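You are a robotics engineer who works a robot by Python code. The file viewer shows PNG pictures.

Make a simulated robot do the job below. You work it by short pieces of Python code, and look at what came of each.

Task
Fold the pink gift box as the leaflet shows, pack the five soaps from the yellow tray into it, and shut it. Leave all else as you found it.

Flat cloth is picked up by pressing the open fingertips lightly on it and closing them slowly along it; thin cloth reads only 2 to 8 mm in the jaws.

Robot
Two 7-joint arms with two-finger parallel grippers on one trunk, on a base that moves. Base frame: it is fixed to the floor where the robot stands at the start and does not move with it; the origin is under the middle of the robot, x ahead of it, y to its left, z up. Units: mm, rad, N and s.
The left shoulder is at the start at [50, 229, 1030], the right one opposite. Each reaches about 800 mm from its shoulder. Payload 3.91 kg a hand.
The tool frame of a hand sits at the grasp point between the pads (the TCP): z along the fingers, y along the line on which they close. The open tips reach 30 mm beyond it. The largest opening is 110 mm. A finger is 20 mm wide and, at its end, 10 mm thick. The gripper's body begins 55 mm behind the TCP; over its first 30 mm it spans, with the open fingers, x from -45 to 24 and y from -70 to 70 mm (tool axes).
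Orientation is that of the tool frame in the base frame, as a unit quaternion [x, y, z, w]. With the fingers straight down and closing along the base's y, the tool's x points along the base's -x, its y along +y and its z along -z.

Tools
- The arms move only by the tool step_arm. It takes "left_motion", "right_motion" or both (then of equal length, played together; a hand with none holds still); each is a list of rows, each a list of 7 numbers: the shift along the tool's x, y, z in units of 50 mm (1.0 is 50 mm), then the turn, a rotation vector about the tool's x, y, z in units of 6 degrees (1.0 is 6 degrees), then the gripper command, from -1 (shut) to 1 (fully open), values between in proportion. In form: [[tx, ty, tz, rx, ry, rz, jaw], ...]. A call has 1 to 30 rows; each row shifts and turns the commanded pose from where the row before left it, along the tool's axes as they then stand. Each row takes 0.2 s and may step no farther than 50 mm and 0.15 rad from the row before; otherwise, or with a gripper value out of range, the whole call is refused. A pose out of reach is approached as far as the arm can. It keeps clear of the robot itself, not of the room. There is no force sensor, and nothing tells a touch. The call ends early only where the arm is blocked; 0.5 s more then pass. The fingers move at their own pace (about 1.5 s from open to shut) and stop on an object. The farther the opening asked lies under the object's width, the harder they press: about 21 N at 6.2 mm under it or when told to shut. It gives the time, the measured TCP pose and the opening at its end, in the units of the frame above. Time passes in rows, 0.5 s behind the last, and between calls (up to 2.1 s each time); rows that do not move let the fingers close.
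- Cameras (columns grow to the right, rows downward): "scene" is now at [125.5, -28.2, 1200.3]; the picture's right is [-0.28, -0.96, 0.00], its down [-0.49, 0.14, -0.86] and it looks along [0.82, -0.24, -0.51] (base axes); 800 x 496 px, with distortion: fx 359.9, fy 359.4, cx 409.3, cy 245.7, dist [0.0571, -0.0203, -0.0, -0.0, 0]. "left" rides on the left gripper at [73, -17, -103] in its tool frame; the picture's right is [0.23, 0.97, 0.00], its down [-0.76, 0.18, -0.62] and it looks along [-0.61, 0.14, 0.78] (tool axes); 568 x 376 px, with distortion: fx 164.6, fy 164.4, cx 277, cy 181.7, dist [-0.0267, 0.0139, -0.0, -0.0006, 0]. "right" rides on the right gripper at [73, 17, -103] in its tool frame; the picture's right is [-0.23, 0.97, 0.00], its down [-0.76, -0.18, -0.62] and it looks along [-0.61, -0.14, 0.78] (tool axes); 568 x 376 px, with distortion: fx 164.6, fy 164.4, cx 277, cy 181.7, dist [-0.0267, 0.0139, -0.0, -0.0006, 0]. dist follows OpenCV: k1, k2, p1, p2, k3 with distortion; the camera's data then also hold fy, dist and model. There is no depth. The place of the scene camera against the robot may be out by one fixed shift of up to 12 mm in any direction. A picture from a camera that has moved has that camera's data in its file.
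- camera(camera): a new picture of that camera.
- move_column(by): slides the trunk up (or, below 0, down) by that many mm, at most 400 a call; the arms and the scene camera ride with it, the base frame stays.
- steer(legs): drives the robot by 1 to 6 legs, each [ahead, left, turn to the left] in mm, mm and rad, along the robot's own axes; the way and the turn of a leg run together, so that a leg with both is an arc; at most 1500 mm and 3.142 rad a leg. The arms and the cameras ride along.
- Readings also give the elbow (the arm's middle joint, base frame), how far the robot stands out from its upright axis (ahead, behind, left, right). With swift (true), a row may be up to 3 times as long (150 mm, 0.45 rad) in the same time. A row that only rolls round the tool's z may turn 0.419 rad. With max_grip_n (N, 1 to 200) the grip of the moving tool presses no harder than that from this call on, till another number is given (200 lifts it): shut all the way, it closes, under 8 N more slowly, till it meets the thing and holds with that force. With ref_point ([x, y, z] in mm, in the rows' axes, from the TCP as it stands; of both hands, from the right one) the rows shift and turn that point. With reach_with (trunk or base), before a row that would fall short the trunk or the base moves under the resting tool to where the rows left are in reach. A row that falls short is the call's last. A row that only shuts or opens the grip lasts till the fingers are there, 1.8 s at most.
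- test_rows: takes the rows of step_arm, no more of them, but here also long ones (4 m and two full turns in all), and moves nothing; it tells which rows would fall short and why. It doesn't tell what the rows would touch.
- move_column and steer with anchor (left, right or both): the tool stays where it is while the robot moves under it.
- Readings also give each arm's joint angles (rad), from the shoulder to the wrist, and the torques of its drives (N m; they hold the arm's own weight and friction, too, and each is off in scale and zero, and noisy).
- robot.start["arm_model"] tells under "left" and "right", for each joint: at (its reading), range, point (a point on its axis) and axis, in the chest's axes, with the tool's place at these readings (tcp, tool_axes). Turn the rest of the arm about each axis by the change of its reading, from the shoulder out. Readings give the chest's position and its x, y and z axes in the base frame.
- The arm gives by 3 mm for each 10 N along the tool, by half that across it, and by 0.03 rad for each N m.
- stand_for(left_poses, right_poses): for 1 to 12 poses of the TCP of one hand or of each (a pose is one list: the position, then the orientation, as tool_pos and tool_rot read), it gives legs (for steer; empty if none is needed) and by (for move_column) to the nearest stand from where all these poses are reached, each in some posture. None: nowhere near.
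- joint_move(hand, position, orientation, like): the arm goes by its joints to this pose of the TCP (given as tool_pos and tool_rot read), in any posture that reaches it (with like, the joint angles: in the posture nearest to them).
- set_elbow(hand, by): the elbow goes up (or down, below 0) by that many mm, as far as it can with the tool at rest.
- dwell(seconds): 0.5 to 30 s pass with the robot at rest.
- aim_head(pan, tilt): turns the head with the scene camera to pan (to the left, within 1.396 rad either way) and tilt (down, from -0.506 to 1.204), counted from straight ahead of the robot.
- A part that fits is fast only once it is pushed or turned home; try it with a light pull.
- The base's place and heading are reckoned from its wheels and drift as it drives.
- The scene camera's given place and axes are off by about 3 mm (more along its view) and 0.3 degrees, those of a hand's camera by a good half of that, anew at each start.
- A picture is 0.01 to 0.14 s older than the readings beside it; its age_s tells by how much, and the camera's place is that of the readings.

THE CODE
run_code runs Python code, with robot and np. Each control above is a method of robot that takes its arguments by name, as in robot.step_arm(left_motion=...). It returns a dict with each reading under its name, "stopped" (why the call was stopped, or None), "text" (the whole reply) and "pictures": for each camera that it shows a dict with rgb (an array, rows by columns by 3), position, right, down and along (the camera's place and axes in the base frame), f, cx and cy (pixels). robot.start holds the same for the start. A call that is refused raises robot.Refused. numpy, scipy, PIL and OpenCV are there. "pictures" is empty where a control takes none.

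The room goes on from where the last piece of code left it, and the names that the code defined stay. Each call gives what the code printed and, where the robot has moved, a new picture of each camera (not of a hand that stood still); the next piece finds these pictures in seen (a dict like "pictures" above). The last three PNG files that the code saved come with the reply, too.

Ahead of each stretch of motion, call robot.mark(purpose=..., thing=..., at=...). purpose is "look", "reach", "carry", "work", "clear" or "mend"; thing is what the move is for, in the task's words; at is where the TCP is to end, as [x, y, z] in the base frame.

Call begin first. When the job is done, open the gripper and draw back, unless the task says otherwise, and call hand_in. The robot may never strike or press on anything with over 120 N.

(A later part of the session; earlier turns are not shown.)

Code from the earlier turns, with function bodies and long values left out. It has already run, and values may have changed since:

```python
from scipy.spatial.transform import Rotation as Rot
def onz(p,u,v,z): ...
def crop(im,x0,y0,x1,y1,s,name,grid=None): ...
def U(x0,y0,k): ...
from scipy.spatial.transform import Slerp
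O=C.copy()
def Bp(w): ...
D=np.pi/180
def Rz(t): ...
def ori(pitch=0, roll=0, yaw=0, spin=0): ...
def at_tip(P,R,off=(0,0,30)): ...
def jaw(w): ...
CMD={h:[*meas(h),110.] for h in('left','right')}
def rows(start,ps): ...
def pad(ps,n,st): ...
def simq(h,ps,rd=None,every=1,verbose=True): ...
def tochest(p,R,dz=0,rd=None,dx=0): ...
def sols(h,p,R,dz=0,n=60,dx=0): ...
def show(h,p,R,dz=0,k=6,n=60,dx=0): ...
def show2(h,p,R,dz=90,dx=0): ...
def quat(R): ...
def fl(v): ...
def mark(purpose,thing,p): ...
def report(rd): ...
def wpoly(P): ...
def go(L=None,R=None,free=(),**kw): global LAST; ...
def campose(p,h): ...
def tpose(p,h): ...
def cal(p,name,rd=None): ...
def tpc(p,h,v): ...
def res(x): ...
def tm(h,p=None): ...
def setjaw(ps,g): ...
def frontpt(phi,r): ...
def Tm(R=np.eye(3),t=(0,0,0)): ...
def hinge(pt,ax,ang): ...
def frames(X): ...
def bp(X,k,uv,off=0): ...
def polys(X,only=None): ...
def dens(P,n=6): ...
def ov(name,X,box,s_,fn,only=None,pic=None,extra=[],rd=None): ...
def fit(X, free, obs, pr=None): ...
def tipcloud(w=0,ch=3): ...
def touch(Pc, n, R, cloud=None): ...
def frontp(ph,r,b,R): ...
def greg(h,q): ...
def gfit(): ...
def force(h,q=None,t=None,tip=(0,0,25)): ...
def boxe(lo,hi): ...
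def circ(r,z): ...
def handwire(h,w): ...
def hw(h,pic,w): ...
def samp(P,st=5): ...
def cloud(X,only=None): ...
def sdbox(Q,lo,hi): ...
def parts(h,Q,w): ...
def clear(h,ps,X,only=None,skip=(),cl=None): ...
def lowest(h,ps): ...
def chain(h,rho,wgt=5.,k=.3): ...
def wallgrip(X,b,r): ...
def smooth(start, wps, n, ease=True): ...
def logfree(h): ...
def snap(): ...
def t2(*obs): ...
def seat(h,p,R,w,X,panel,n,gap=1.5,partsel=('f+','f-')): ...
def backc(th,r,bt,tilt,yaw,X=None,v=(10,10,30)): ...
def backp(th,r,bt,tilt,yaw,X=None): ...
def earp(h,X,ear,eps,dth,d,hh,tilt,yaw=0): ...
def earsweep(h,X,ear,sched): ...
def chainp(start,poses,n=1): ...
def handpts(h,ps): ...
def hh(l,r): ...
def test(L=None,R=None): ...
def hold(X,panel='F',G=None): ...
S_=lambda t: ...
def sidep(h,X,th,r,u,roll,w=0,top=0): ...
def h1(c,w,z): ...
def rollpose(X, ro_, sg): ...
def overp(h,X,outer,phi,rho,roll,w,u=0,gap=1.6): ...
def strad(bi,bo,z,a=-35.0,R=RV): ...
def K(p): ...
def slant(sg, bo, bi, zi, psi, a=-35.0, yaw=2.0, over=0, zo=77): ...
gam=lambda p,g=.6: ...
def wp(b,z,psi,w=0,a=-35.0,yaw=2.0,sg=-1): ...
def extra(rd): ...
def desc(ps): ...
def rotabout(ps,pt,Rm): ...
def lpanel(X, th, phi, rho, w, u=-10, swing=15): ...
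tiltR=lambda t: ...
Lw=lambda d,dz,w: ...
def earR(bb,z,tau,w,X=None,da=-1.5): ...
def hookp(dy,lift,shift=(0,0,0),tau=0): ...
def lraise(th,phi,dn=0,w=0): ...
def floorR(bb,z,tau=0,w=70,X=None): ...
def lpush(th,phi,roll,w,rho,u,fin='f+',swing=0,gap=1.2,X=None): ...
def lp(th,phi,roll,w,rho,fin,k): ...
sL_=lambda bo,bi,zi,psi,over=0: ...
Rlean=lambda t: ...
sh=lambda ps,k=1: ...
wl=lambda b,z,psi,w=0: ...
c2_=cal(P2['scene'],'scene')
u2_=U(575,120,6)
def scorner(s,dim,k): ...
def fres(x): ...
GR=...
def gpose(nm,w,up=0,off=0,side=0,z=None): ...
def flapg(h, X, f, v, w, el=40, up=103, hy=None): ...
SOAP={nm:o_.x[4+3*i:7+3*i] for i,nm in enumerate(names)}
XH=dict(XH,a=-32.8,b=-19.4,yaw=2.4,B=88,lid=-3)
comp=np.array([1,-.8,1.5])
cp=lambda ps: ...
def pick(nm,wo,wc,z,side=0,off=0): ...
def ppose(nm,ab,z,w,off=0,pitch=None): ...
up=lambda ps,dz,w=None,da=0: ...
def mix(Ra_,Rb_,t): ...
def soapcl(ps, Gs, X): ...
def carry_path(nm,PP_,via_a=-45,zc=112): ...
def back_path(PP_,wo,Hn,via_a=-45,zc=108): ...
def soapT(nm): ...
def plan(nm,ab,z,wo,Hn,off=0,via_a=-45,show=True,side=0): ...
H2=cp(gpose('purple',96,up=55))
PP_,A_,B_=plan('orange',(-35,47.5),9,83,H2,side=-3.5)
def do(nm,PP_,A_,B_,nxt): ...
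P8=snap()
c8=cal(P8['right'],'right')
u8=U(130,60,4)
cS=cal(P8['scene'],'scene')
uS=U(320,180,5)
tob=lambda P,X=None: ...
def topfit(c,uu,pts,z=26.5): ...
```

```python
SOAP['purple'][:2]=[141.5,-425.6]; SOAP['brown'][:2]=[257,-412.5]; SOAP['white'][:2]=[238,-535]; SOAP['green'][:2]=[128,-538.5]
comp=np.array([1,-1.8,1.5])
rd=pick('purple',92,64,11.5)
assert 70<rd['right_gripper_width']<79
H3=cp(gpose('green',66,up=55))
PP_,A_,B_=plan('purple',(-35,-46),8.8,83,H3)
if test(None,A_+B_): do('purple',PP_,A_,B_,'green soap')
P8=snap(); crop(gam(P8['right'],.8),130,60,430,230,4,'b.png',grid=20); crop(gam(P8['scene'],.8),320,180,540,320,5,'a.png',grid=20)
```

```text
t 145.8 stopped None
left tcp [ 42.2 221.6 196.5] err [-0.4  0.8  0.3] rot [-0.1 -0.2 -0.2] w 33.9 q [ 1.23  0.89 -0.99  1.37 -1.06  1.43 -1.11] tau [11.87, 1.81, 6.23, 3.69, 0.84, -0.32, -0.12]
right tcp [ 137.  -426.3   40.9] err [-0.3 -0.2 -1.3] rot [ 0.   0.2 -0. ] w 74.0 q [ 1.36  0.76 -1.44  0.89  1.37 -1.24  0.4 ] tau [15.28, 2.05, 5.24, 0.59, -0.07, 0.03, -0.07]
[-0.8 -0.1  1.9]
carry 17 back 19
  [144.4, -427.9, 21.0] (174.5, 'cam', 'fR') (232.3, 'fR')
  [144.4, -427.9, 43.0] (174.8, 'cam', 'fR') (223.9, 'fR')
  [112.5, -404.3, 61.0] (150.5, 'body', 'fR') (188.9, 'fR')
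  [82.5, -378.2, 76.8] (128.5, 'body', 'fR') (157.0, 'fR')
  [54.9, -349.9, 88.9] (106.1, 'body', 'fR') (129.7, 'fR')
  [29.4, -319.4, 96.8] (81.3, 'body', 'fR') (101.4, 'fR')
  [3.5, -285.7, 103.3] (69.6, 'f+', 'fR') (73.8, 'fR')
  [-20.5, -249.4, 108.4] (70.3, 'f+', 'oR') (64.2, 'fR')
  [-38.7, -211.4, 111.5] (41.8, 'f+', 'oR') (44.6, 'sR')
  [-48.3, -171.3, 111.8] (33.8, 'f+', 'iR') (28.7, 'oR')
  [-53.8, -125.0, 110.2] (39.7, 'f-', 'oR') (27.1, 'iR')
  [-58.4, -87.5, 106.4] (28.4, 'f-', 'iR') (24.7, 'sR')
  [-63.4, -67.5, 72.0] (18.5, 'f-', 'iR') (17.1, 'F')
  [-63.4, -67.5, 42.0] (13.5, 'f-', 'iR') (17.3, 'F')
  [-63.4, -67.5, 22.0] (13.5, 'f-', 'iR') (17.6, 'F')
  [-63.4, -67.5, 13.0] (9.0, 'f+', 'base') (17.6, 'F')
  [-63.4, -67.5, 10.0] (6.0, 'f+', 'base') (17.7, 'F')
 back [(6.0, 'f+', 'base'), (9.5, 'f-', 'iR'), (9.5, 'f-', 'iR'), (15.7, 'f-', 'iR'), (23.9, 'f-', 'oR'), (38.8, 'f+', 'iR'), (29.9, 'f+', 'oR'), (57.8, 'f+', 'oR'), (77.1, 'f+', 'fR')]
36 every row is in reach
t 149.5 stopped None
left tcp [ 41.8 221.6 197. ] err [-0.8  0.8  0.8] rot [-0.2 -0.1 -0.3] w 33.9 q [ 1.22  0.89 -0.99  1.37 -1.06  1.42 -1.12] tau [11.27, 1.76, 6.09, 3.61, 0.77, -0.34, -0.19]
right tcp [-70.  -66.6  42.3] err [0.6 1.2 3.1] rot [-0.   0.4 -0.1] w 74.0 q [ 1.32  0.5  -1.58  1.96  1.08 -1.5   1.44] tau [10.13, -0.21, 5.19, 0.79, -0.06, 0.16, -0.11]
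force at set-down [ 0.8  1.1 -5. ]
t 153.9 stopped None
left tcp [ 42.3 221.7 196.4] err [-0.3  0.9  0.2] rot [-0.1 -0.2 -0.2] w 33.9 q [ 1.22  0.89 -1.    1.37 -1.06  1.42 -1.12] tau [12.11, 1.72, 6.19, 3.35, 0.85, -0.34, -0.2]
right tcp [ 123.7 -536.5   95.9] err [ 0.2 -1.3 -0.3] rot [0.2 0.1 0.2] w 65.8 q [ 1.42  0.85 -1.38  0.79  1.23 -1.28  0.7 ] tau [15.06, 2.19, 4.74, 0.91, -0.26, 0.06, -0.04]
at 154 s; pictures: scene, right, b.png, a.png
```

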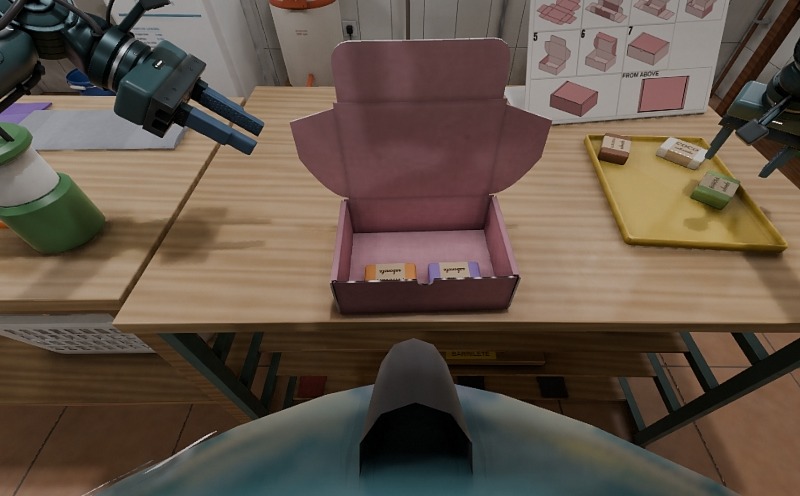

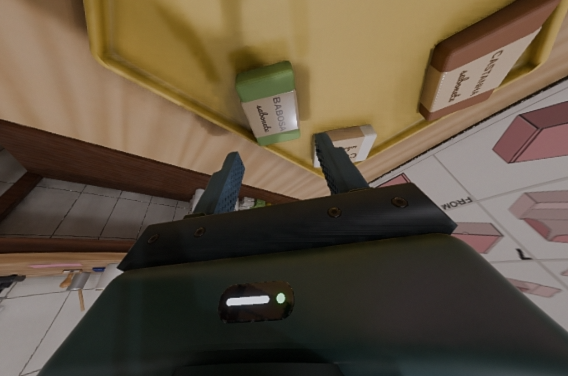

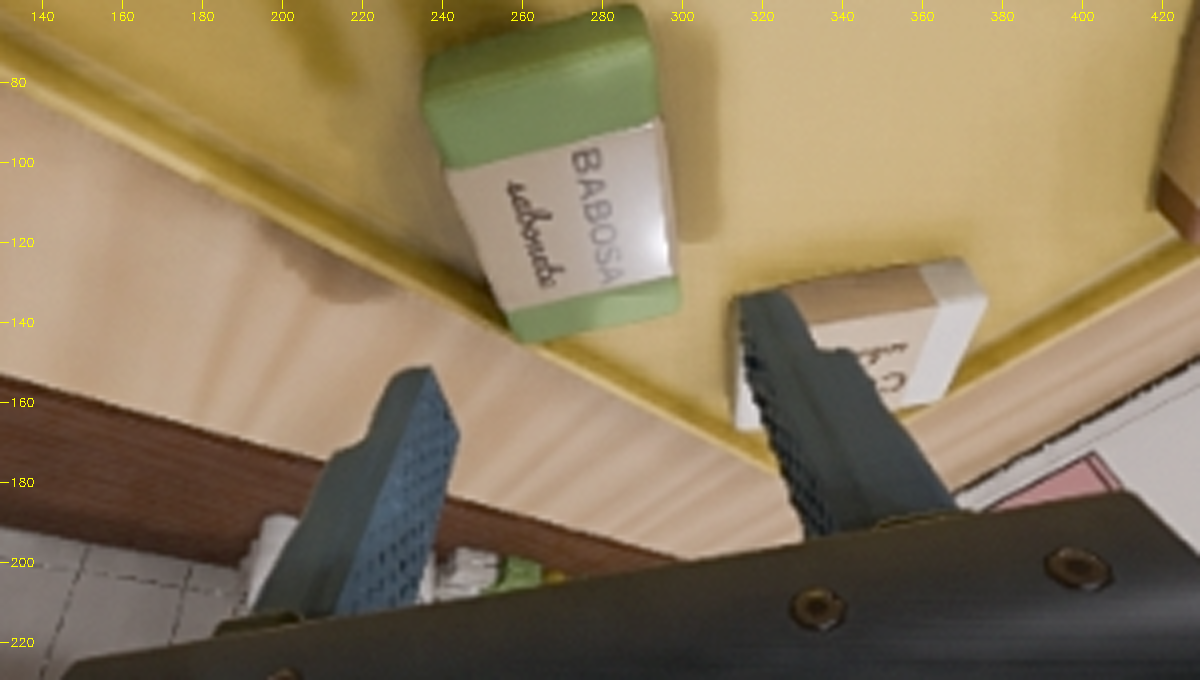

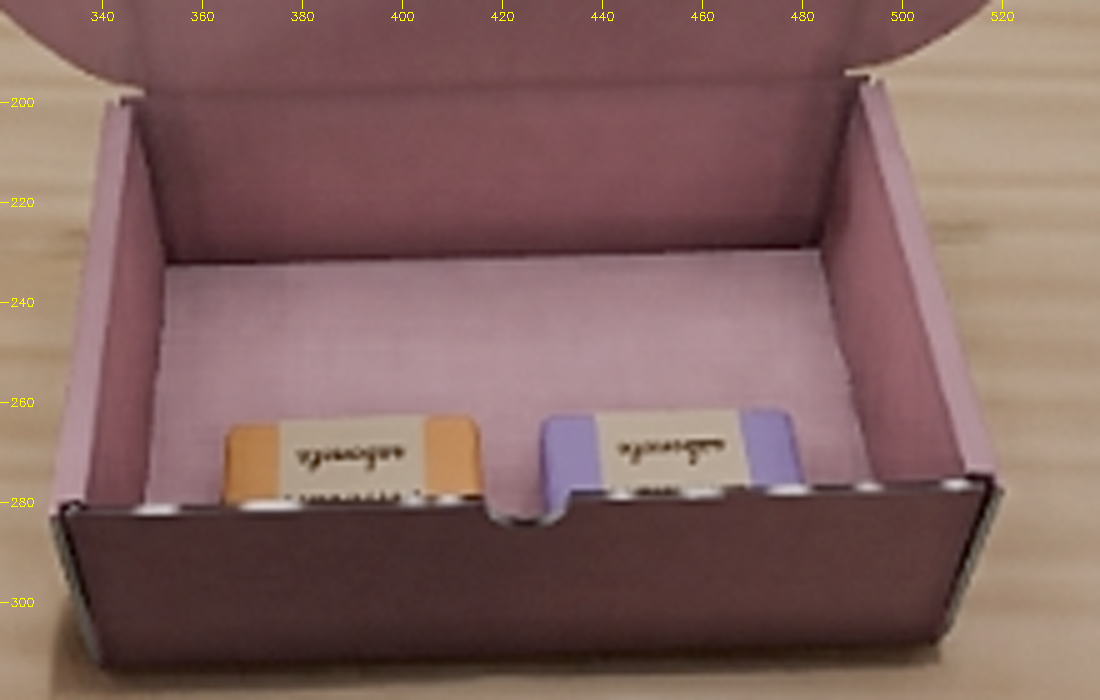

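```python
c8=cal(P8['right'],'right'); cS=cal(P8['scene'],'scene')
cG=topfit(c8,u8,[(422,100),(652,42),(682,312),(517,345)])
print('rim foot',[Bp(onz(c8,*u8(*p),O[2]+4)).round(1) for p in[(200,130),(400,240),(620,360)]],'rim top inner',[Bp(onz(c8,*u8(*p),O[2]+19)).round(1) for p in[(200,165),(400,278),(620,385)]])
print('purple back edge in box',[tob(Bp(onz(cS,*uS(*p),O[2]+25))) for p in[(542,415),(793,408)]],'back crease',[tob(Bp(onz(cS,*uS(*p),O[2]+3))) for p in[(167,265),(820,247)]])
g=gpose('green',62,off=-3); print([(g[0]+g[1]@[x,-41,30]).round(1) for x in(10,-10)])
crop(gam(P8['right'],.8),400,0,568,140,6,'b.png',grid=20)
```

```text
[[84.7, -528.9, 26.5], [117.2, -494.5, 26.5], [169.8, -543.9, 26.5], [136.3, -579.4, 26.5]] centre [ 127.  -536.7   26.5] edges 48.1 72.2 dirs 46.6 -43.8
rim foot [array([  46.9, -575.4,    4. ]), array([  98.7, -579.8,    4. ]), array([ 183.2, -586.6,    4. ])] rim top inner [array([  49.8, -573.2,   19. ]), array([ 100. , -580.1,   19. ]), array([ 179.6, -584.4,   19. ])]
purple back edge in box [array([-11.1, -10. ,  23.4]), array([-11.5, -84.5,  23.4])] back crease [array([ 75.6, 108.7,   1.4]), array([  74.7, -111.1,    1.4])]
[array([  93.3, -562.4,    8. ]), array([ 107.2, -575. ,   14.8])]
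at 154 s; pictures: b.png
```

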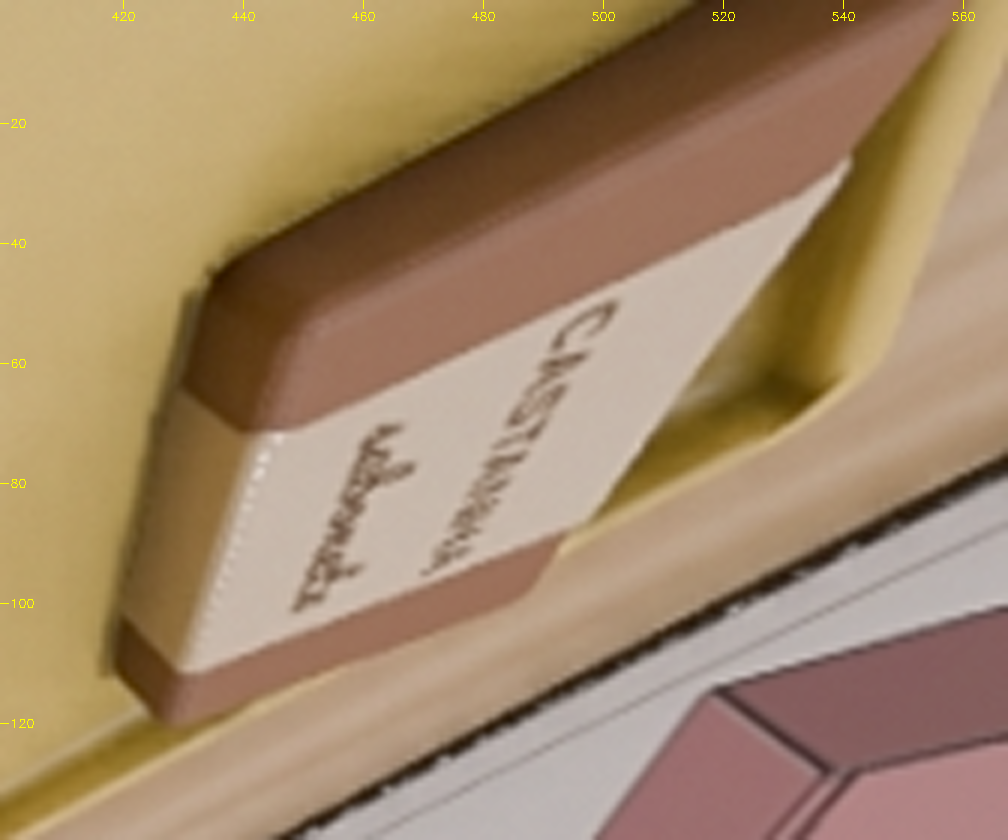

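```python
SOAP['green']=np.array([127.2,-537.0,-43.4]); GR['green']=(-43.4,20,'W'); GR['brown']=(-25.5,40,'W')
comp=np.array([0,.8,.5])
rd=pick('green',62,40,12.5,off=-3)
assert 44<rd['right_gripper_width']<55
comp=np.array([.5,-.5,1.5])
H4=cp(gpose('brown',64,up=50,off=4))
PP_,A_,B_=plan('green',(33,-37),11.3,59,H4,off=-3,via_a=-22)
test(None,A_+B_); test(None,[cp(gpose('brown',60,off=10))])
```

```text
t 155.5 stopped None
left tcp [ 42.2 221.5 196.5] err [-0.3  0.7  0.3] rot [-0.1 -0.2 -0.2] w 33.9 q [ 1.23  0.89 -0.99  1.37 -1.06  1.42 -1.11] tau [11.94, 2.07, 6.32, 3.58, 0.84, -0.32, -0.14]
right tcp [ 119.2 -528.6   39.8] err [-0.3  0.4 -1.4] rot [0.1 0.1 0.2] w 49.5 q [ 1.34  0.84 -1.45  0.8   1.25 -1.18  0.78] tau [14.62, 1.94, 4.81, 0.29, -0.2, 0.04, -0.07]
[-0.7  0.3  1.9]
carry 18 back 19
  [127.0, -536.0, 21.0] (229.7, 'cam', 'fR') (328.4, 'fR')
  [127.0, -536.0, 43.0] (229.5, 'cam', 'fR') (322.2, 'fR')
  [102.4, -500.9, 59.8] (206.4, 'cam', 'fR') (281.6, 'fR')
  [79.5, -464.4, 74.7] (188.6, 'cam', 'fR') (242.7, 'fR')
  [58.8, -426.6, 86.7] (163.9, 'body', 'fR') (206.3, 'fR')
  [40.7, -387.3, 94.6] (137.5, 'body', 'fR') (172.8, 'fR')
  [22.5, -346.3, 100.4] (108.4, 'body', 'fR') (141.5, 'fR')
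  [4.3, -303.6, 105.5] (81.9, 'body', 'fR') (103.7, 'fR')
  [-10.9, -259.8, 109.4] (73.3, 'f+', 'fR') (63.7, 'fR')
  [-20.3, -215.6, 111.6] (52.9, 'f+', 'oR') (41.8, 'fR')
  [-21.1, -171.0, 111.9] (32.9, 'f+', 'oR') (29.8, 'sR')
  [-13.9, -123.1, 110.3] (33.1, 'f-', 'oR') (27.2, 'oR')
  [-5.0, -81.9, 106.6] (30.9, 'f-', 'iR') (17.9, 'lid')
  [2.0, -55.8, 74.5] (37.6, 'f+', 'B') (7.6, 'B')
  [2.0, -55.8, 44.5] (34.5, 'f-', 'iR') (6.5, 'B')
  [2.0, -55.8, 24.5] (19.5, 'f+', 'base') (5.8, 'B')
  [2.0, -55.8, 15.5] (10.6, 'f+', 'base') (5.6, 'B')
  [2.0, -55.8, 12.5] (7.6, 'f+', 'base') (5.5, 'B')
 back [(7.6, 'f+', 'base'), (19.5, 'f+', 'base'), (30.5, 'f-', 'iR'), (30.2, 'f-', 'iR'), (21.9, 'f-', 'iR'), (37.1, 'f-', 'oR'), (28.1, 'f+', 'oR'), (46.4, 'f+', 'oR'), (44.5, 'f+', 'fR')]
37 every row is in reach
1 every row is in reach
at 156 s; pictures: scene, right
```

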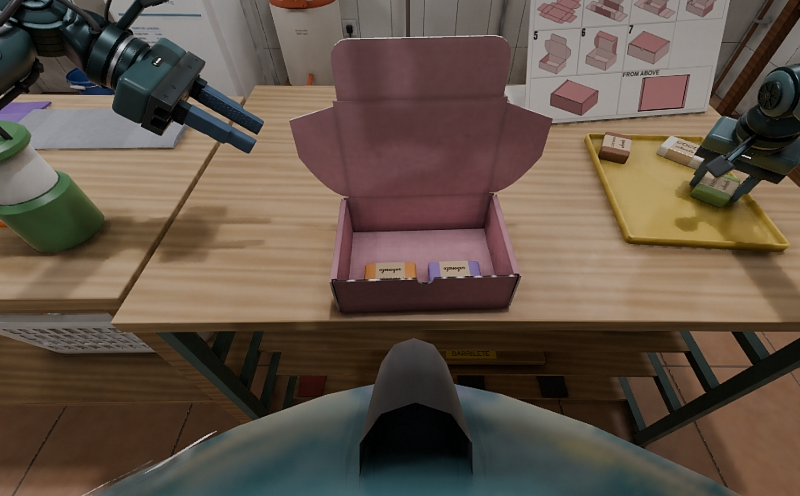

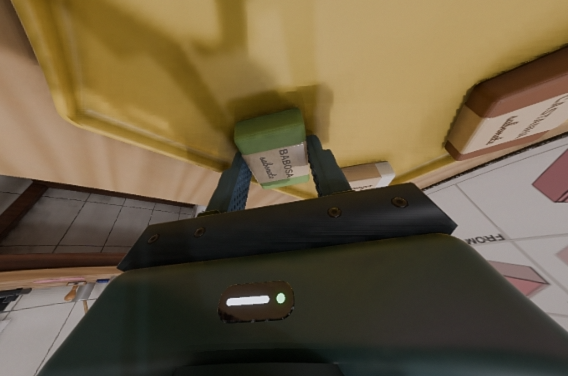

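```python
PP_,A_,B_=plan('green',(32.5,-37),10.6,59,H4,off=-3,via_a=-22,show=False)
do('green',PP_,A_,B_,'brown soap')
P8=snap(); crop(gam(P8['right'],.8),130,30,430,200,4,'b.png',grid=20); crop(gam(P8['scene'],.8),320,180,540,320,5,'a.png',grid=20)
```

```text
t 159.4 stopped None
left tcp [ 42.2 221.5 196.4] err [-0.3  0.7  0.2] rot [-0.1 -0.2 -0.2] w 33.9 q [ 1.23  0.89 -0.99  1.37 -1.06  1.43 -1.11] tau [11.87, 1.79, 6.41, 3.67, 0.85, -0.36, -0.18]
right tcp [-10.  -56.2  38.6] err [-1.2  0.  -1.4] rot [ 0.1 -0.2 -0.2] w 49.4 q [ 1.35  0.44 -1.6   1.78  1.   -1.42  1.36] tau [13.64, 0.64, 7.23, 1.46, -0.36, 0.02, -0.1]
force at set-down [-0.1 -0.2  2.1]
t 164.1 stopped None
left tcp [ 42.1 221.6 196.6] err [-0.4  0.8  0.4] rot [-0.1 -0.2 -0.2] w 33.9 q [ 1.23  0.89 -0.99  1.37 -1.06  1.42 -1.11] tau [12.18, 1.33, 6.19, 3.52, 0.82, -0.31, -0.19]
right tcp [ 248.7 -408.2   87.2] err [ 0.3  0.4 -1.8] rot [0.2 0.1 0.2] w 64.4 q [ 1.4   0.5  -1.44  0.59  1.02 -0.9   0.7 ] tau [17.15, 1.62, 3.59, 0.91, -0.37, 0.3, -0.06]
at 164 s; pictures: scene, right, b.png, a.png
```

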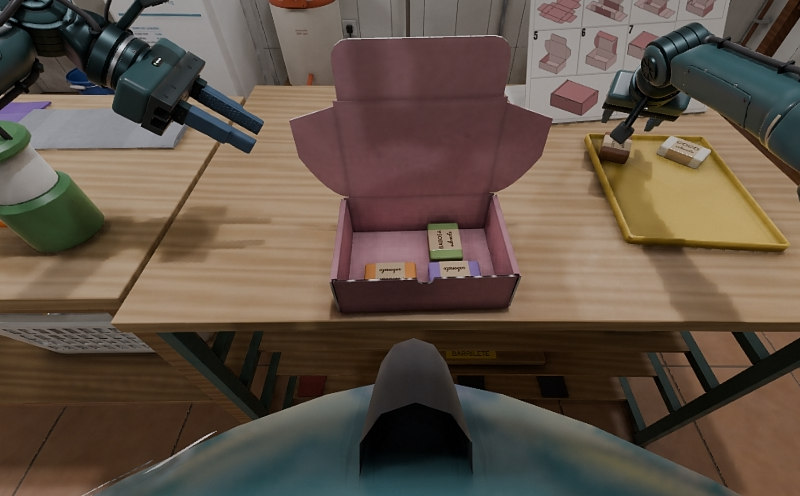

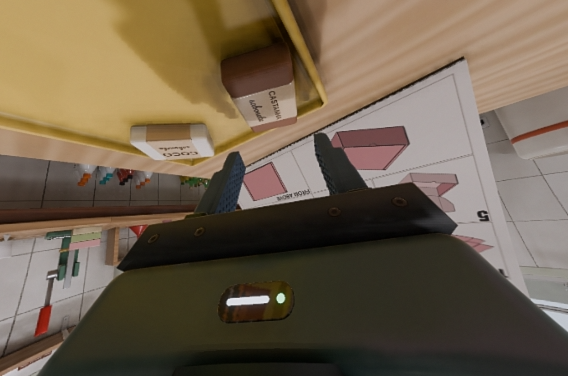

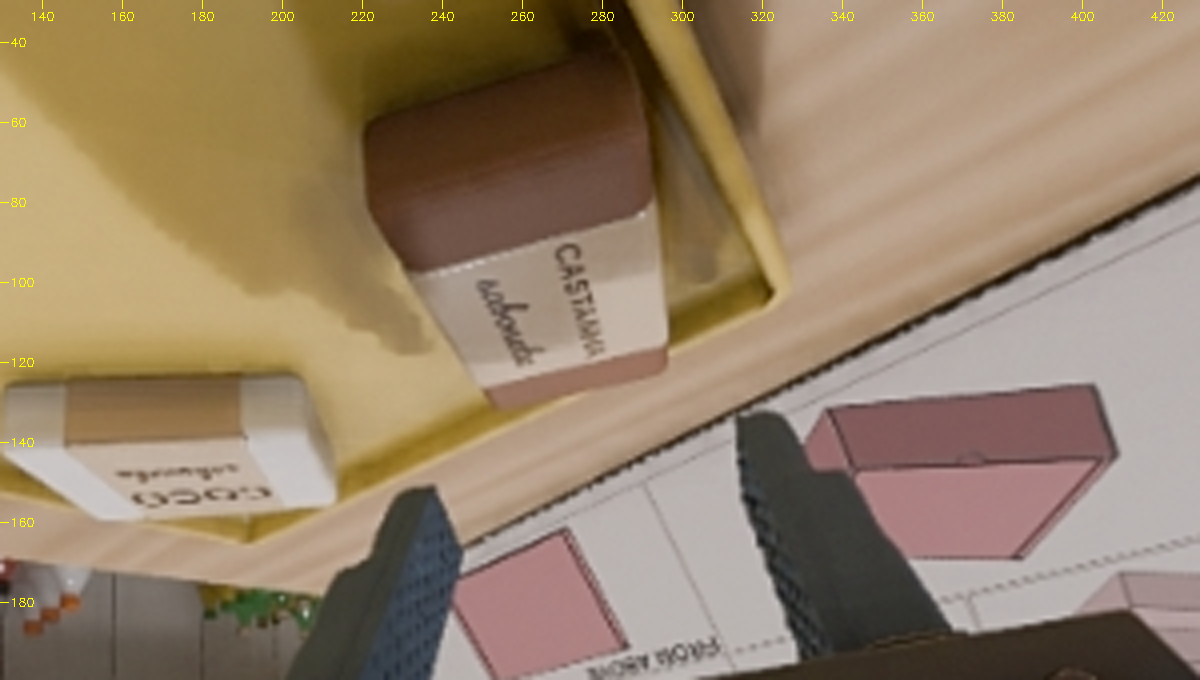

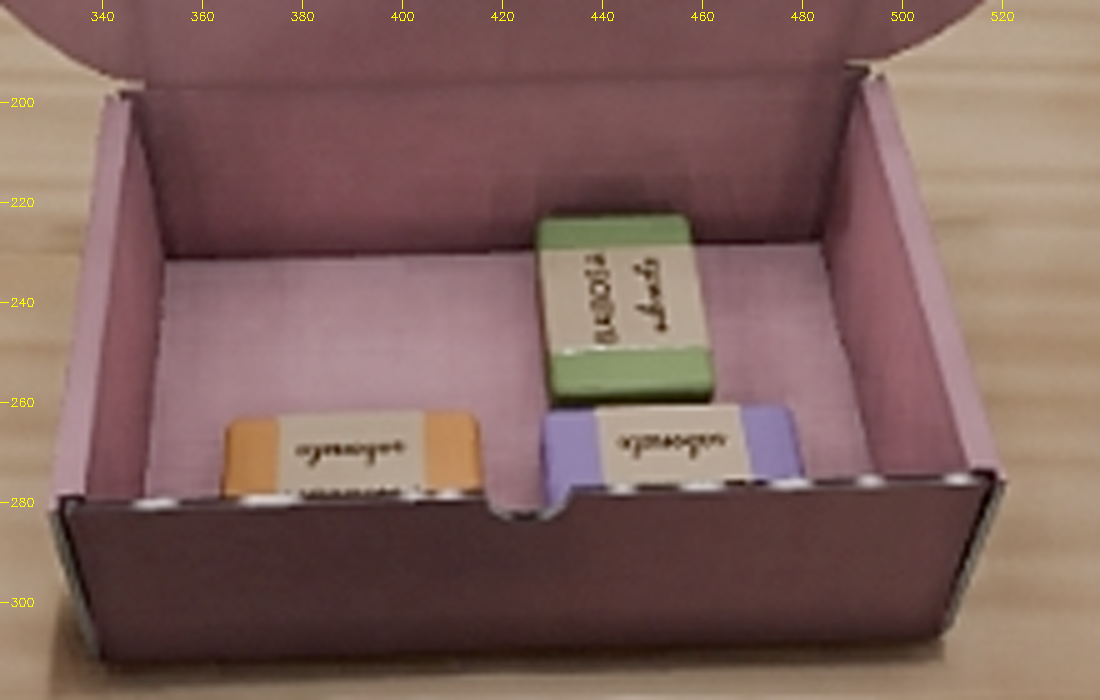

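```python
c8=cal(P8['right'],'right'); u8=U(130,30,4); cS=cal(P8['scene'],'scene')
print('green in box',[tob(Bp(onz(cS,*uS(*p),O[2]+25))) for p in[(538,218),(690,213),(713,392),(552,397)]])
cB=topfit(c8,u8,[(372,215),(645,140),(669,372),(494,410)])
cBb=topfit(c8,u8,[(413,273),(652,205),(667,345),(484,386)])
print('brown bottom front',[Bp(onz(c8,*u8(*p),O[2]+6)).round(1) for p in[(365,122),(615,50)]])
cW=topfit(c8,u8,[(0,447),(322,440),(337,503),(90,520)])
cWb=topfit(c8,u8,[(66,443),(246,438),(283,508),(132,517)])
print('rim foot',[Bp(onz(c8,*u8(*p),O[2]+4)).round(1) for p in[(665,95),(710,190),(755,268)]],'rim top inner',[Bp(onz(c8,*u8(*p),O[2]+19)).round(1) for p in[(632,10),(700,145),(773,298)]])
SOAP['brown'][:2]=cBb[:2]
for off in (0,5,10):
    g=gpose('brown',60,off=off); print(off,[(g[0]+g[1]@[x,40,z]).round(1) for x,z in((-10,30),(10,30),(10,15))],(g[0]+g[1]@[10,45,8]).round(1))
```

```text
green in box [array([ 68.4, -14.5,  23.4]), array([ 68.5, -64. ,  23.4]), array([ -6.5, -61.2,  23.4]), array([ -6.5, -13.3,  23.4])]
[[214.5, -418.4, 26.5], [235.3, -375.6, 26.5], [299.2, -406.3, 26.5], [277.3, -449.5, 26.5]] centre [ 256.6 -412.4   26.5] edges 48.0 70.4 dirs 63.6 -26.0
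[[228.3, -424.3, 26.5], [247.6, -381.5, 26.5], [288.0, -400.7, 26.5], [266.8, -443.0, 26.5]] centre [ 257.7 -412.4   26.5] edges 47.2 43.7 dirs 64.5 -25.6
brown bottom front [array([ 214.8, -418.5,    6. ]), array([ 235.1, -377.5,    6. ])]
[[194.4, -539.8, 26.5], [251.7, -490.9, 26.5], [279.5, -525.3, 26.5], [225.5, -577.5, 26.5]] centre [ 237.8 -533.4   26.5] edges 75.2 46.5 dirs 42.3 -50.8
[[204.7, -529.2, 26.5], [236.0, -501.6, 26.5], [267.6, -538.2, 26.5], [234.1, -569.0, 26.5]] centre [ 235.6 -534.5   26.5] edges 43.6 48.9 dirs 42.0 -51.4
rim foot [array([ 249.8, -375.4,    4. ]), array([ 276.2, -378.5,    4. ]), array([ 308.2, -380.5,    4. ])] rim top inner [array([ 222.7, -368.8,   19. ]), array([ 249.8, -371.1,   19. ]), array([ 302. , -376.5,   19. ])]
0 [array([ 286.5, -381.8,   20.9]), array([ 272.6, -375.2,    8. ]), array([ 263.9, -371. ,   19.5])] [ 262.  -364.6   24.9]
5 [array([ 291. , -383.9,   20.9]), array([ 277.1, -377.3,    8. ]), array([ 268.4, -373.2,   19.5])] [ 266.5 -366.7   24.9]
10 [array([ 295.5, -386.1,   20.9]), array([ 281.7, -379.5,    8. ]), array([ 273. , -375.3,   19.5])] [ 271.  -368.9   24.9]
at 164 s; pictures: none, as the robot has not moved
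```

```python
SOAP['brown']=np.array([257.2,-412.4,-25.7]); GR['brown']=(-25.7,42,'W')
SOAP['white']=np.array([237.3,-534.2,-137]); GR['white']=(-47,47,'L')
PPt=ppose('brown',(33.5,36),14.5,59,off=10); print(clear('right',PPt,XH)[:5]); print([clear('right',up(PPt,d),XH,only=['F'])[0] for d in(5,10,20,30)])
comp=np.array([0,-.3,1.7])
rd=pick('brown',60,40,16,off=10,side=-2.3)
assert 44<rd['right_gripper_width']<55
H5=cp(gpose('white',92,up=45))
PP_,A_,B_=plan('brown',(33.5,36),14.5,59,H5,off=10,via_a=-12,side=-2.3)
test(None,A_+B_); test(None,[cp(gpose('white',90))])
```

```text
[(4.1, 'cam', 'F'), (7.4, 'f+', 'base'), (7.4, 'f-', 'base'), (18.4, 'wrist', 'F'), (20.6, 'body', 'iL')]
[(4.1, 'cam', 'F'), (4.4, 'cam', 'F'), (7.5, 'cam', 'F'), (13.2, 'cam', 'F')]
t 165.7 stopped None
left tcp [ 42.1 221.6 196.5] err [-0.4  0.8  0.3] rot [-0.1 -0.2 -0.2] w 33.9 q [ 1.23  0.89 -0.99  1.37 -1.06  1.42 -1.11] tau [11.97, 1.53, 6.3, 3.73, 0.84, -0.31, -0.21]
right tcp [ 252.4 -412.8   40.6] err [ 0.5 -0.1  0.6] rot [0.1 0.1 0.1] w 49.5 q [ 1.32  0.43 -1.42  0.45  0.98 -0.76  0.7 ] tau [17.44, 1.39, 2.79, 0.62, -0.25, 0.24, -0.05]
[-2.1  0.3  2.5]
carry 20 back 23
  [270.0, -421.4, 25.7] (133.5, 'wrist', 'fR') (275.3, 'fR')
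  [270.0, -421.4, 47.7] (134.5, 'wrist', 'fR') (268.0, 'fR')
  [233.1, -403.5, 61.2] (114.4, 'wrist', 'fR') (228.2, 'fR')
  [197.3, -383.2, 73.3] (101.8, 'wrist', 'fR') (189.7, 'fR')
  [162.9, -361.0, 83.7] (89.8, 'body', 'fR') (153.5, 'fR')
  [129.8, -337.0, 91.9] (73.0, 'body', 'fR') (121.1, 'fR')
  [96.0, -311.2, 97.9] (59.2, 'body', 'fR') (95.6, 'fR')
  [57.4, -282.8, 103.4] (51.8, 'body', 'fR') (74.9, 'fR')
  [21.3, -251.9, 108.1] (46.9, 'f+', 'fR') (49.1, 'fR')
  [-4.4, -218.8, 111.1] (54.0, 'f+', 'oR') (43.5, 'fR')
  [-11.9, -183.5, 112.0] (31.5, 'f+', 'oR') (31.4, 'oR')
  [-9.0, -143.4, 111.6] (32.3, 'f+', 'iR') (24.0, 'iR')
  [-3.3, -99.3, 110.4] (28.1, 'f-', 'iR') (23.7, 'sR')
  [3.4, -55.4, 108.3] (41.3, 'f+', 'lid') (25.0, 'lid')
  [9.4, -16.1, 104.2] (33.5, 'f+', 'lid') (17.2, 'lid')
  [15.0, 17.8, 77.7] (24.2, 'f+', 'lid') (8.3, 'B')
  [15.0, 17.8, 47.7] (14.5, 'cam', 'F') (7.3, 'B')
  [15.0, 17.8, 27.7] (4.8, 'cam', 'F') (6.6, 'B')
  [15.0, 17.8, 18.7] (4.1, 'cam', 'F') (6.2, 'B')
  [15.0, 17.8, 15.7] (4.1, 'cam', 'F') (6.2, 'B')
 back [(4.1, 'cam', 'F'), (4.8, 'cam', 'F'), (23.1, 'f+', 'B'), (31.3, 'f+', 'lid'), (37.0, 'f+', 'lid'), (43.8, 'f+', 'lid'), (23.9, 'f-', 'iR'), (28.4, 'f+', 'iR'), (29.2, 'f+', 'oR')]
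43 every row is in reach
1 right hand would fall short: row 1 (row 1: the arm is stretched; short by 23.0 mm and 0.087 rad; the last pose is in reach with the trunk moved by -50.0 mm; with reach_with the robot looks for a place from which the rows are in reach)
at 166 s; pictures: scene, right
```

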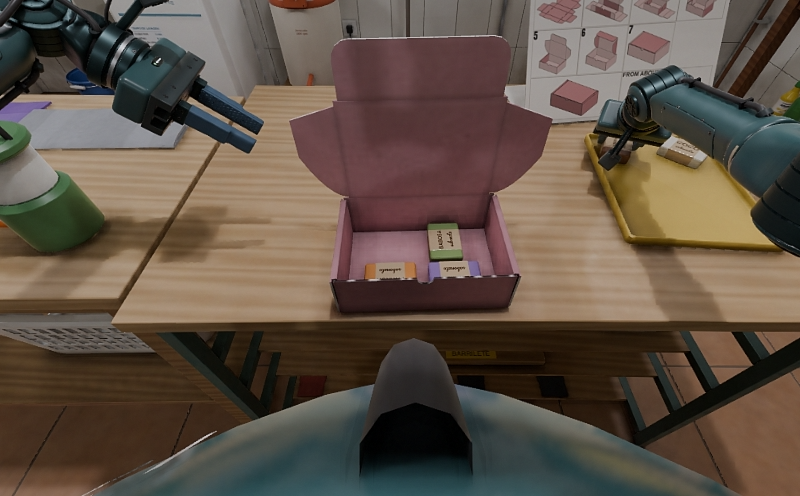

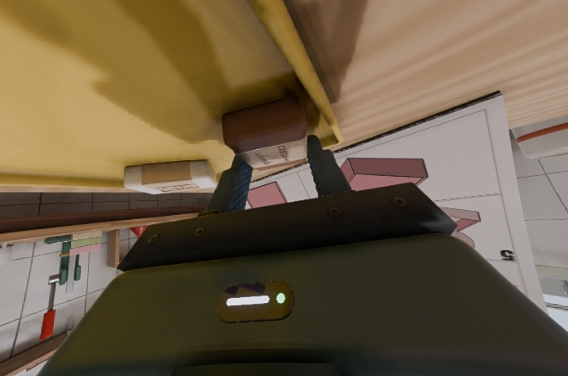

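```python
for yaw_,p_,off_ in((-47,47,0),(-47,52,-4),(-43,50,-4),(-43,53,-5),(-41,52,-5),(-44,56,-5)):
    GR['white']=(yaw_,p_,'L'); g=cp(gpose('white',92,off=off_))
    print(yaw_,p_,off_,lowest('right',g),np.linalg.norm(g[0]+g[1]@[0,0,-190]-[-440,-236,310]).round(),end=' '); test(None,chainp(CMD['right'],[up(g,45),up(g,20),g]))
```

```text
-47 47 0 {'body': 57, 'cam': 32, 'wrist': 115, 'tip': np.float64(9.7)} 618.0 5 right hand would fall short: row 4, 5 (row 4: the arm is stretched; short by 4.0 mm and 0.0 rad; the last pose is in reach with the trunk moved by -50.0 mm; with reach_with the robot looks for a place from which the rows are in reach)
-47 52 -4 {'body': 51, 'cam': 19, 'wrist': 101, 'tip': np.float64(9.7)} 607.0 5 every row is in reach
-43 50 -4 {'body': 54, 'cam': 24, 'wrist': 107, 'tip': np.float64(9.7)} 605.0 5 every row is in reach
-43 53 -5 {'body': 50, 'cam': 16, 'wrist': 98, 'tip': np.float64(9.7)} 600.0 5 every row is in reach
-41 52 -5 {'body': 51, 'cam': 19, 'wrist': 101, 'tip': np.float64(9.7)} 599.0 5 every row is in reach
-44 56 -5 {'body': 46, 'cam': 8, 'wrist': 89, 'tip': np.float64(9.7)} 598.0 5 every row is in reach
at 166 s; pictures: scene
```

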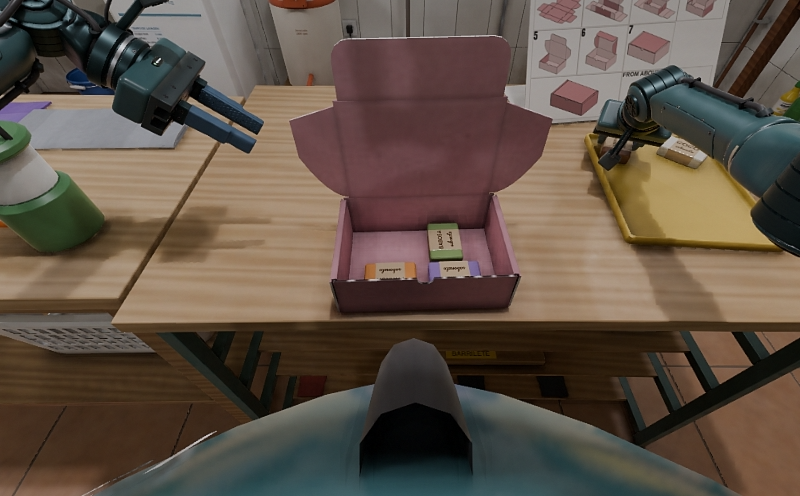

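```python
GR['white']=(-44,50,'L'); H5=cp(gpose('white',92,up=45,off=-6))
GR['brown']=(-25.7,43.5,'W')
PP_,A_,B_=plan('brown',(33.0,36),17.2,59,H5,off=10,via_a=-12,side=-2.3,show=False)
print(min(clear('right',p,XH,skip=[('f+','base'),('f-','base')])[0] for p in A_+B_))
if test(None,A_+B_): do('brown',PP_,A_,B_,'white soap')
P8=snap(); crop(gam(P8['right'],.8),130,0,430,170,4,'b.png',grid=20); crop(gam(P8['scene'],.8),320,180,540,320,5,'a.png',grid=20)
```

```text
(5.7, 'cam', 'F')
43 every row is in reach
t 170.1 stopped None
left tcp [ 42.2 221.6 196.4] err [-0.4  0.8  0.2] rot [-0.1 -0.1 -0.3] w 33.9 q [ 1.23  0.89 -0.99  1.37 -1.06  1.42 -1.12] tau [11.96, 1.83, 6.19, 3.74, 0.78, -0.34, -0.13]
right tcp [-4.4 18.2 38.3] err [ 1.6  1.2 -1.9] rot [-0.   0.1 -0.2] w 49.3 q [ 1.25  0.23 -1.66  1.79  0.47 -1.49  1.62] tau [13.33, -0.74, 6.92, 1.88, -0.64, -0.13, -0.1]
force at set-down [-0.1 -0.3  1.6]
t 175.4 stopped None
left tcp [ 42.2 221.6 196.6] err [-0.4  0.8  0.4] rot [-0.1 -0.2 -0.2] w 33.9 q [ 1.22  0.89 -0.99  1.37 -1.06  1.42 -1.12] tau [11.97, 1.43, 6.25, 3.55, 0.82, -0.3, -0.15]
right tcp [ 220.9 -518.2   81.3] err [ 0.   0.4 -0.4] rot [-0.   0.1  0. ] w 92.4 q [ 1.35  0.6  -1.46  0.59  0.71 -0.86  1.11] tau [16.95, 2.42, 3.49, 0.49, -0.57, 0.1, -0.06]
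at 175 s; pictures: scene, right, b.png, a.png
```

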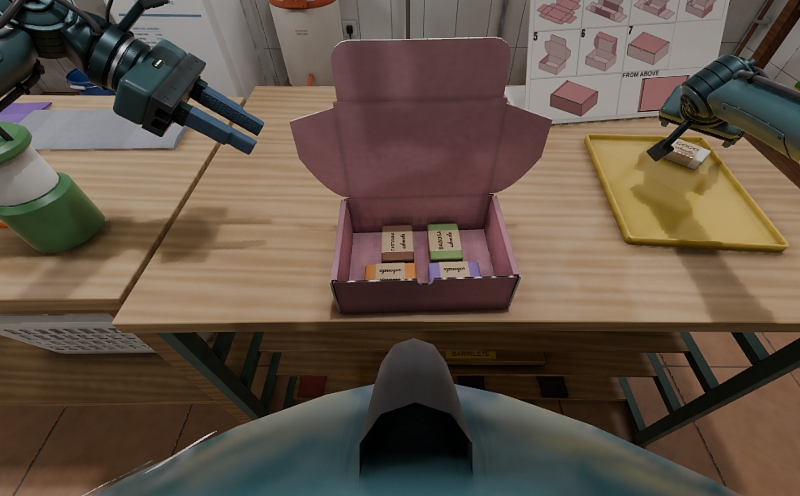

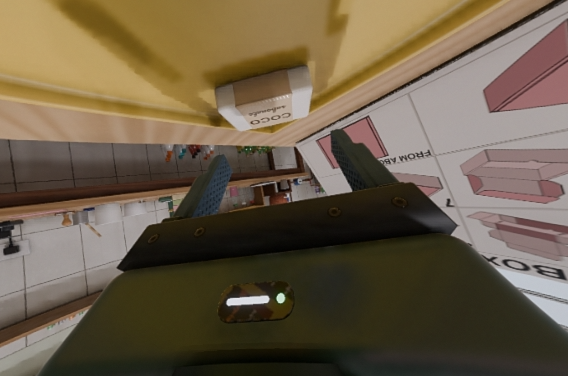

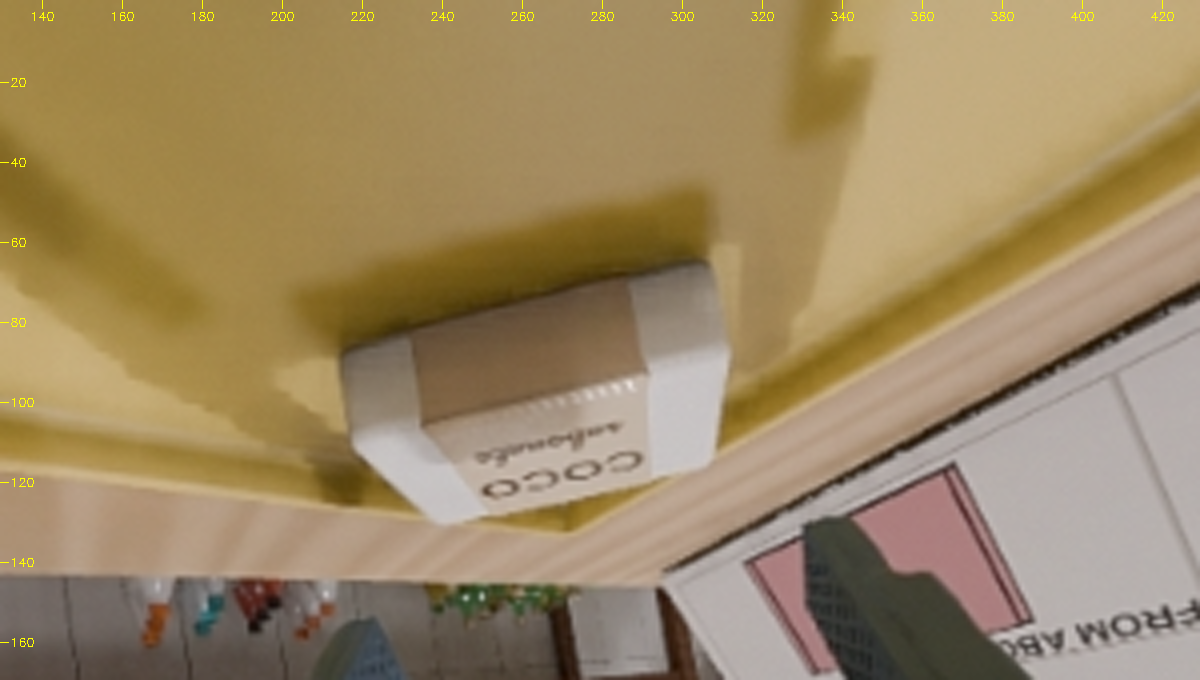

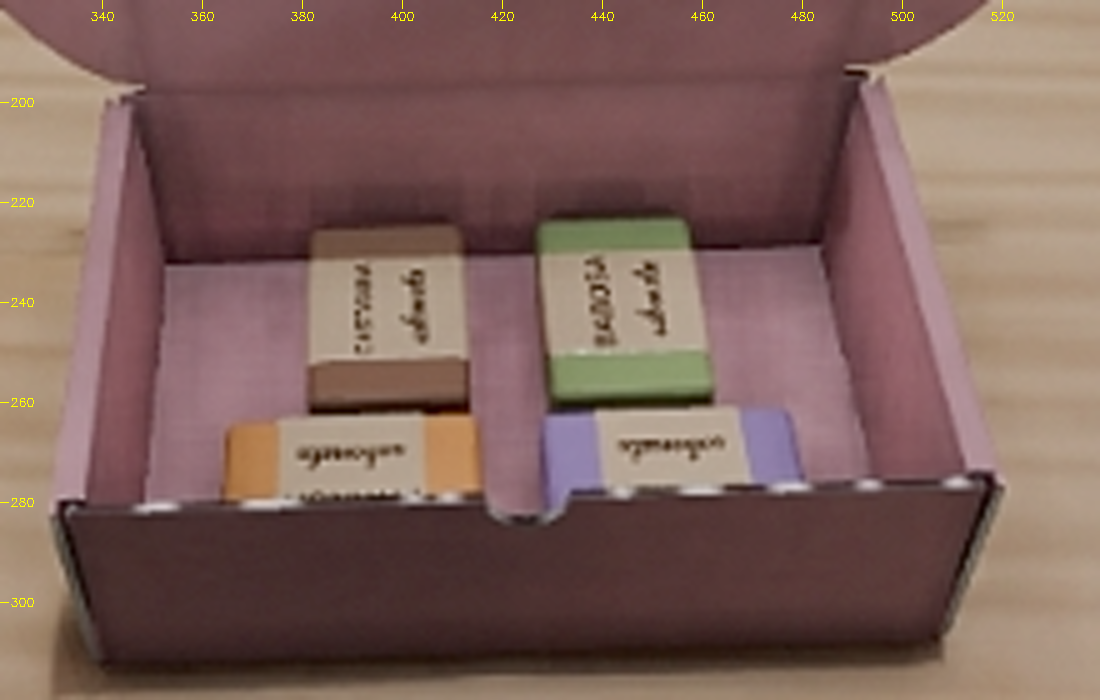

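```python
c8=cal(P8['right'],'right'); u8=U(130,0,4); cS=cal(P8['scene'],'scene')
cW=topfit(c8,u8,[(354,447),(731,352),(713,464),(438,526)])
cWb=topfit(c8,u8,[(424,428),(646,375),(651,476),(487,514)])
print('bottom front',[Bp(onz(c8,*u8(*p),O[2]+4.5)).round(1) for p in[(412,338),(628,279)]], 'band bottom/top tri', t2((c8,*u8(424,428)),(c2_,*u2_(700,228))),t2((c8,*u8(412,338)),(c2_,*u2_(674,280))))
print('rim foot',[Bp(onz(c8,*u8(*p),O[2]+4)).round(1) for p in[(100,430),(330,455),(780,378),(1000,240)]])
print('brown in box',[tob(Bp(onz(cS,*uS(*p),O[2]+25))) for p in[(311,231),(461,226),(468,399),(310,403)]])
crop(gam(P8['left'],.8),240,0,400,170,7,'b.png',grid=10); crop(gam(P8['scene'],.8),270,20,570,220,4,'a.png',grid=20)
```

```text
[[192.5, -543.1, 26.5], [243.8, -491.0, 26.5], [277.6, -525.7, 26.5], [225.7, -577.4, 26.5]] centre [ 234.9 -534.3   26.5] edges 73.2 48.1 dirs 45.2 -45.9
[[202.5, -532.4, 26.5], [233.3, -502.5, 26.5], [265.6, -536.1, 26.5], [235.1, -567.3, 26.5]] centre [ 234.1 -534.6   26.5] edges 43.3 47.1 dirs 44.9 -46.6
bottom front [array([ 205.8, -537.2,    4.5]), array([ 236.8, -505.6,    4.5])] band bottom/top tri (array([ 196.8, -521.4,   33.7]), [array([0.1, 0.7]), array([-0.2,  0.2])]) (array([ 201.2, -528.8,   11.3]), [array([-0. ,  0.3]), array([-0.1,  0.1])])
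rim foot [array([ 155.1, -591.9,    4. ]), array([ 204.2, -589.5,    4. ]), array([ 300.1, -516.5,    4. ]), array([ 303.3, -464. ,    4. ])]
brown in box [array([67. , 59. , 23.4]), array([67.3, 10.5, 23.4]), array([-4.9, 11.6, 23.4]), array([-4.5, 58.6, 23.4])]
at 175 s; pictures: b.png, a.png
```

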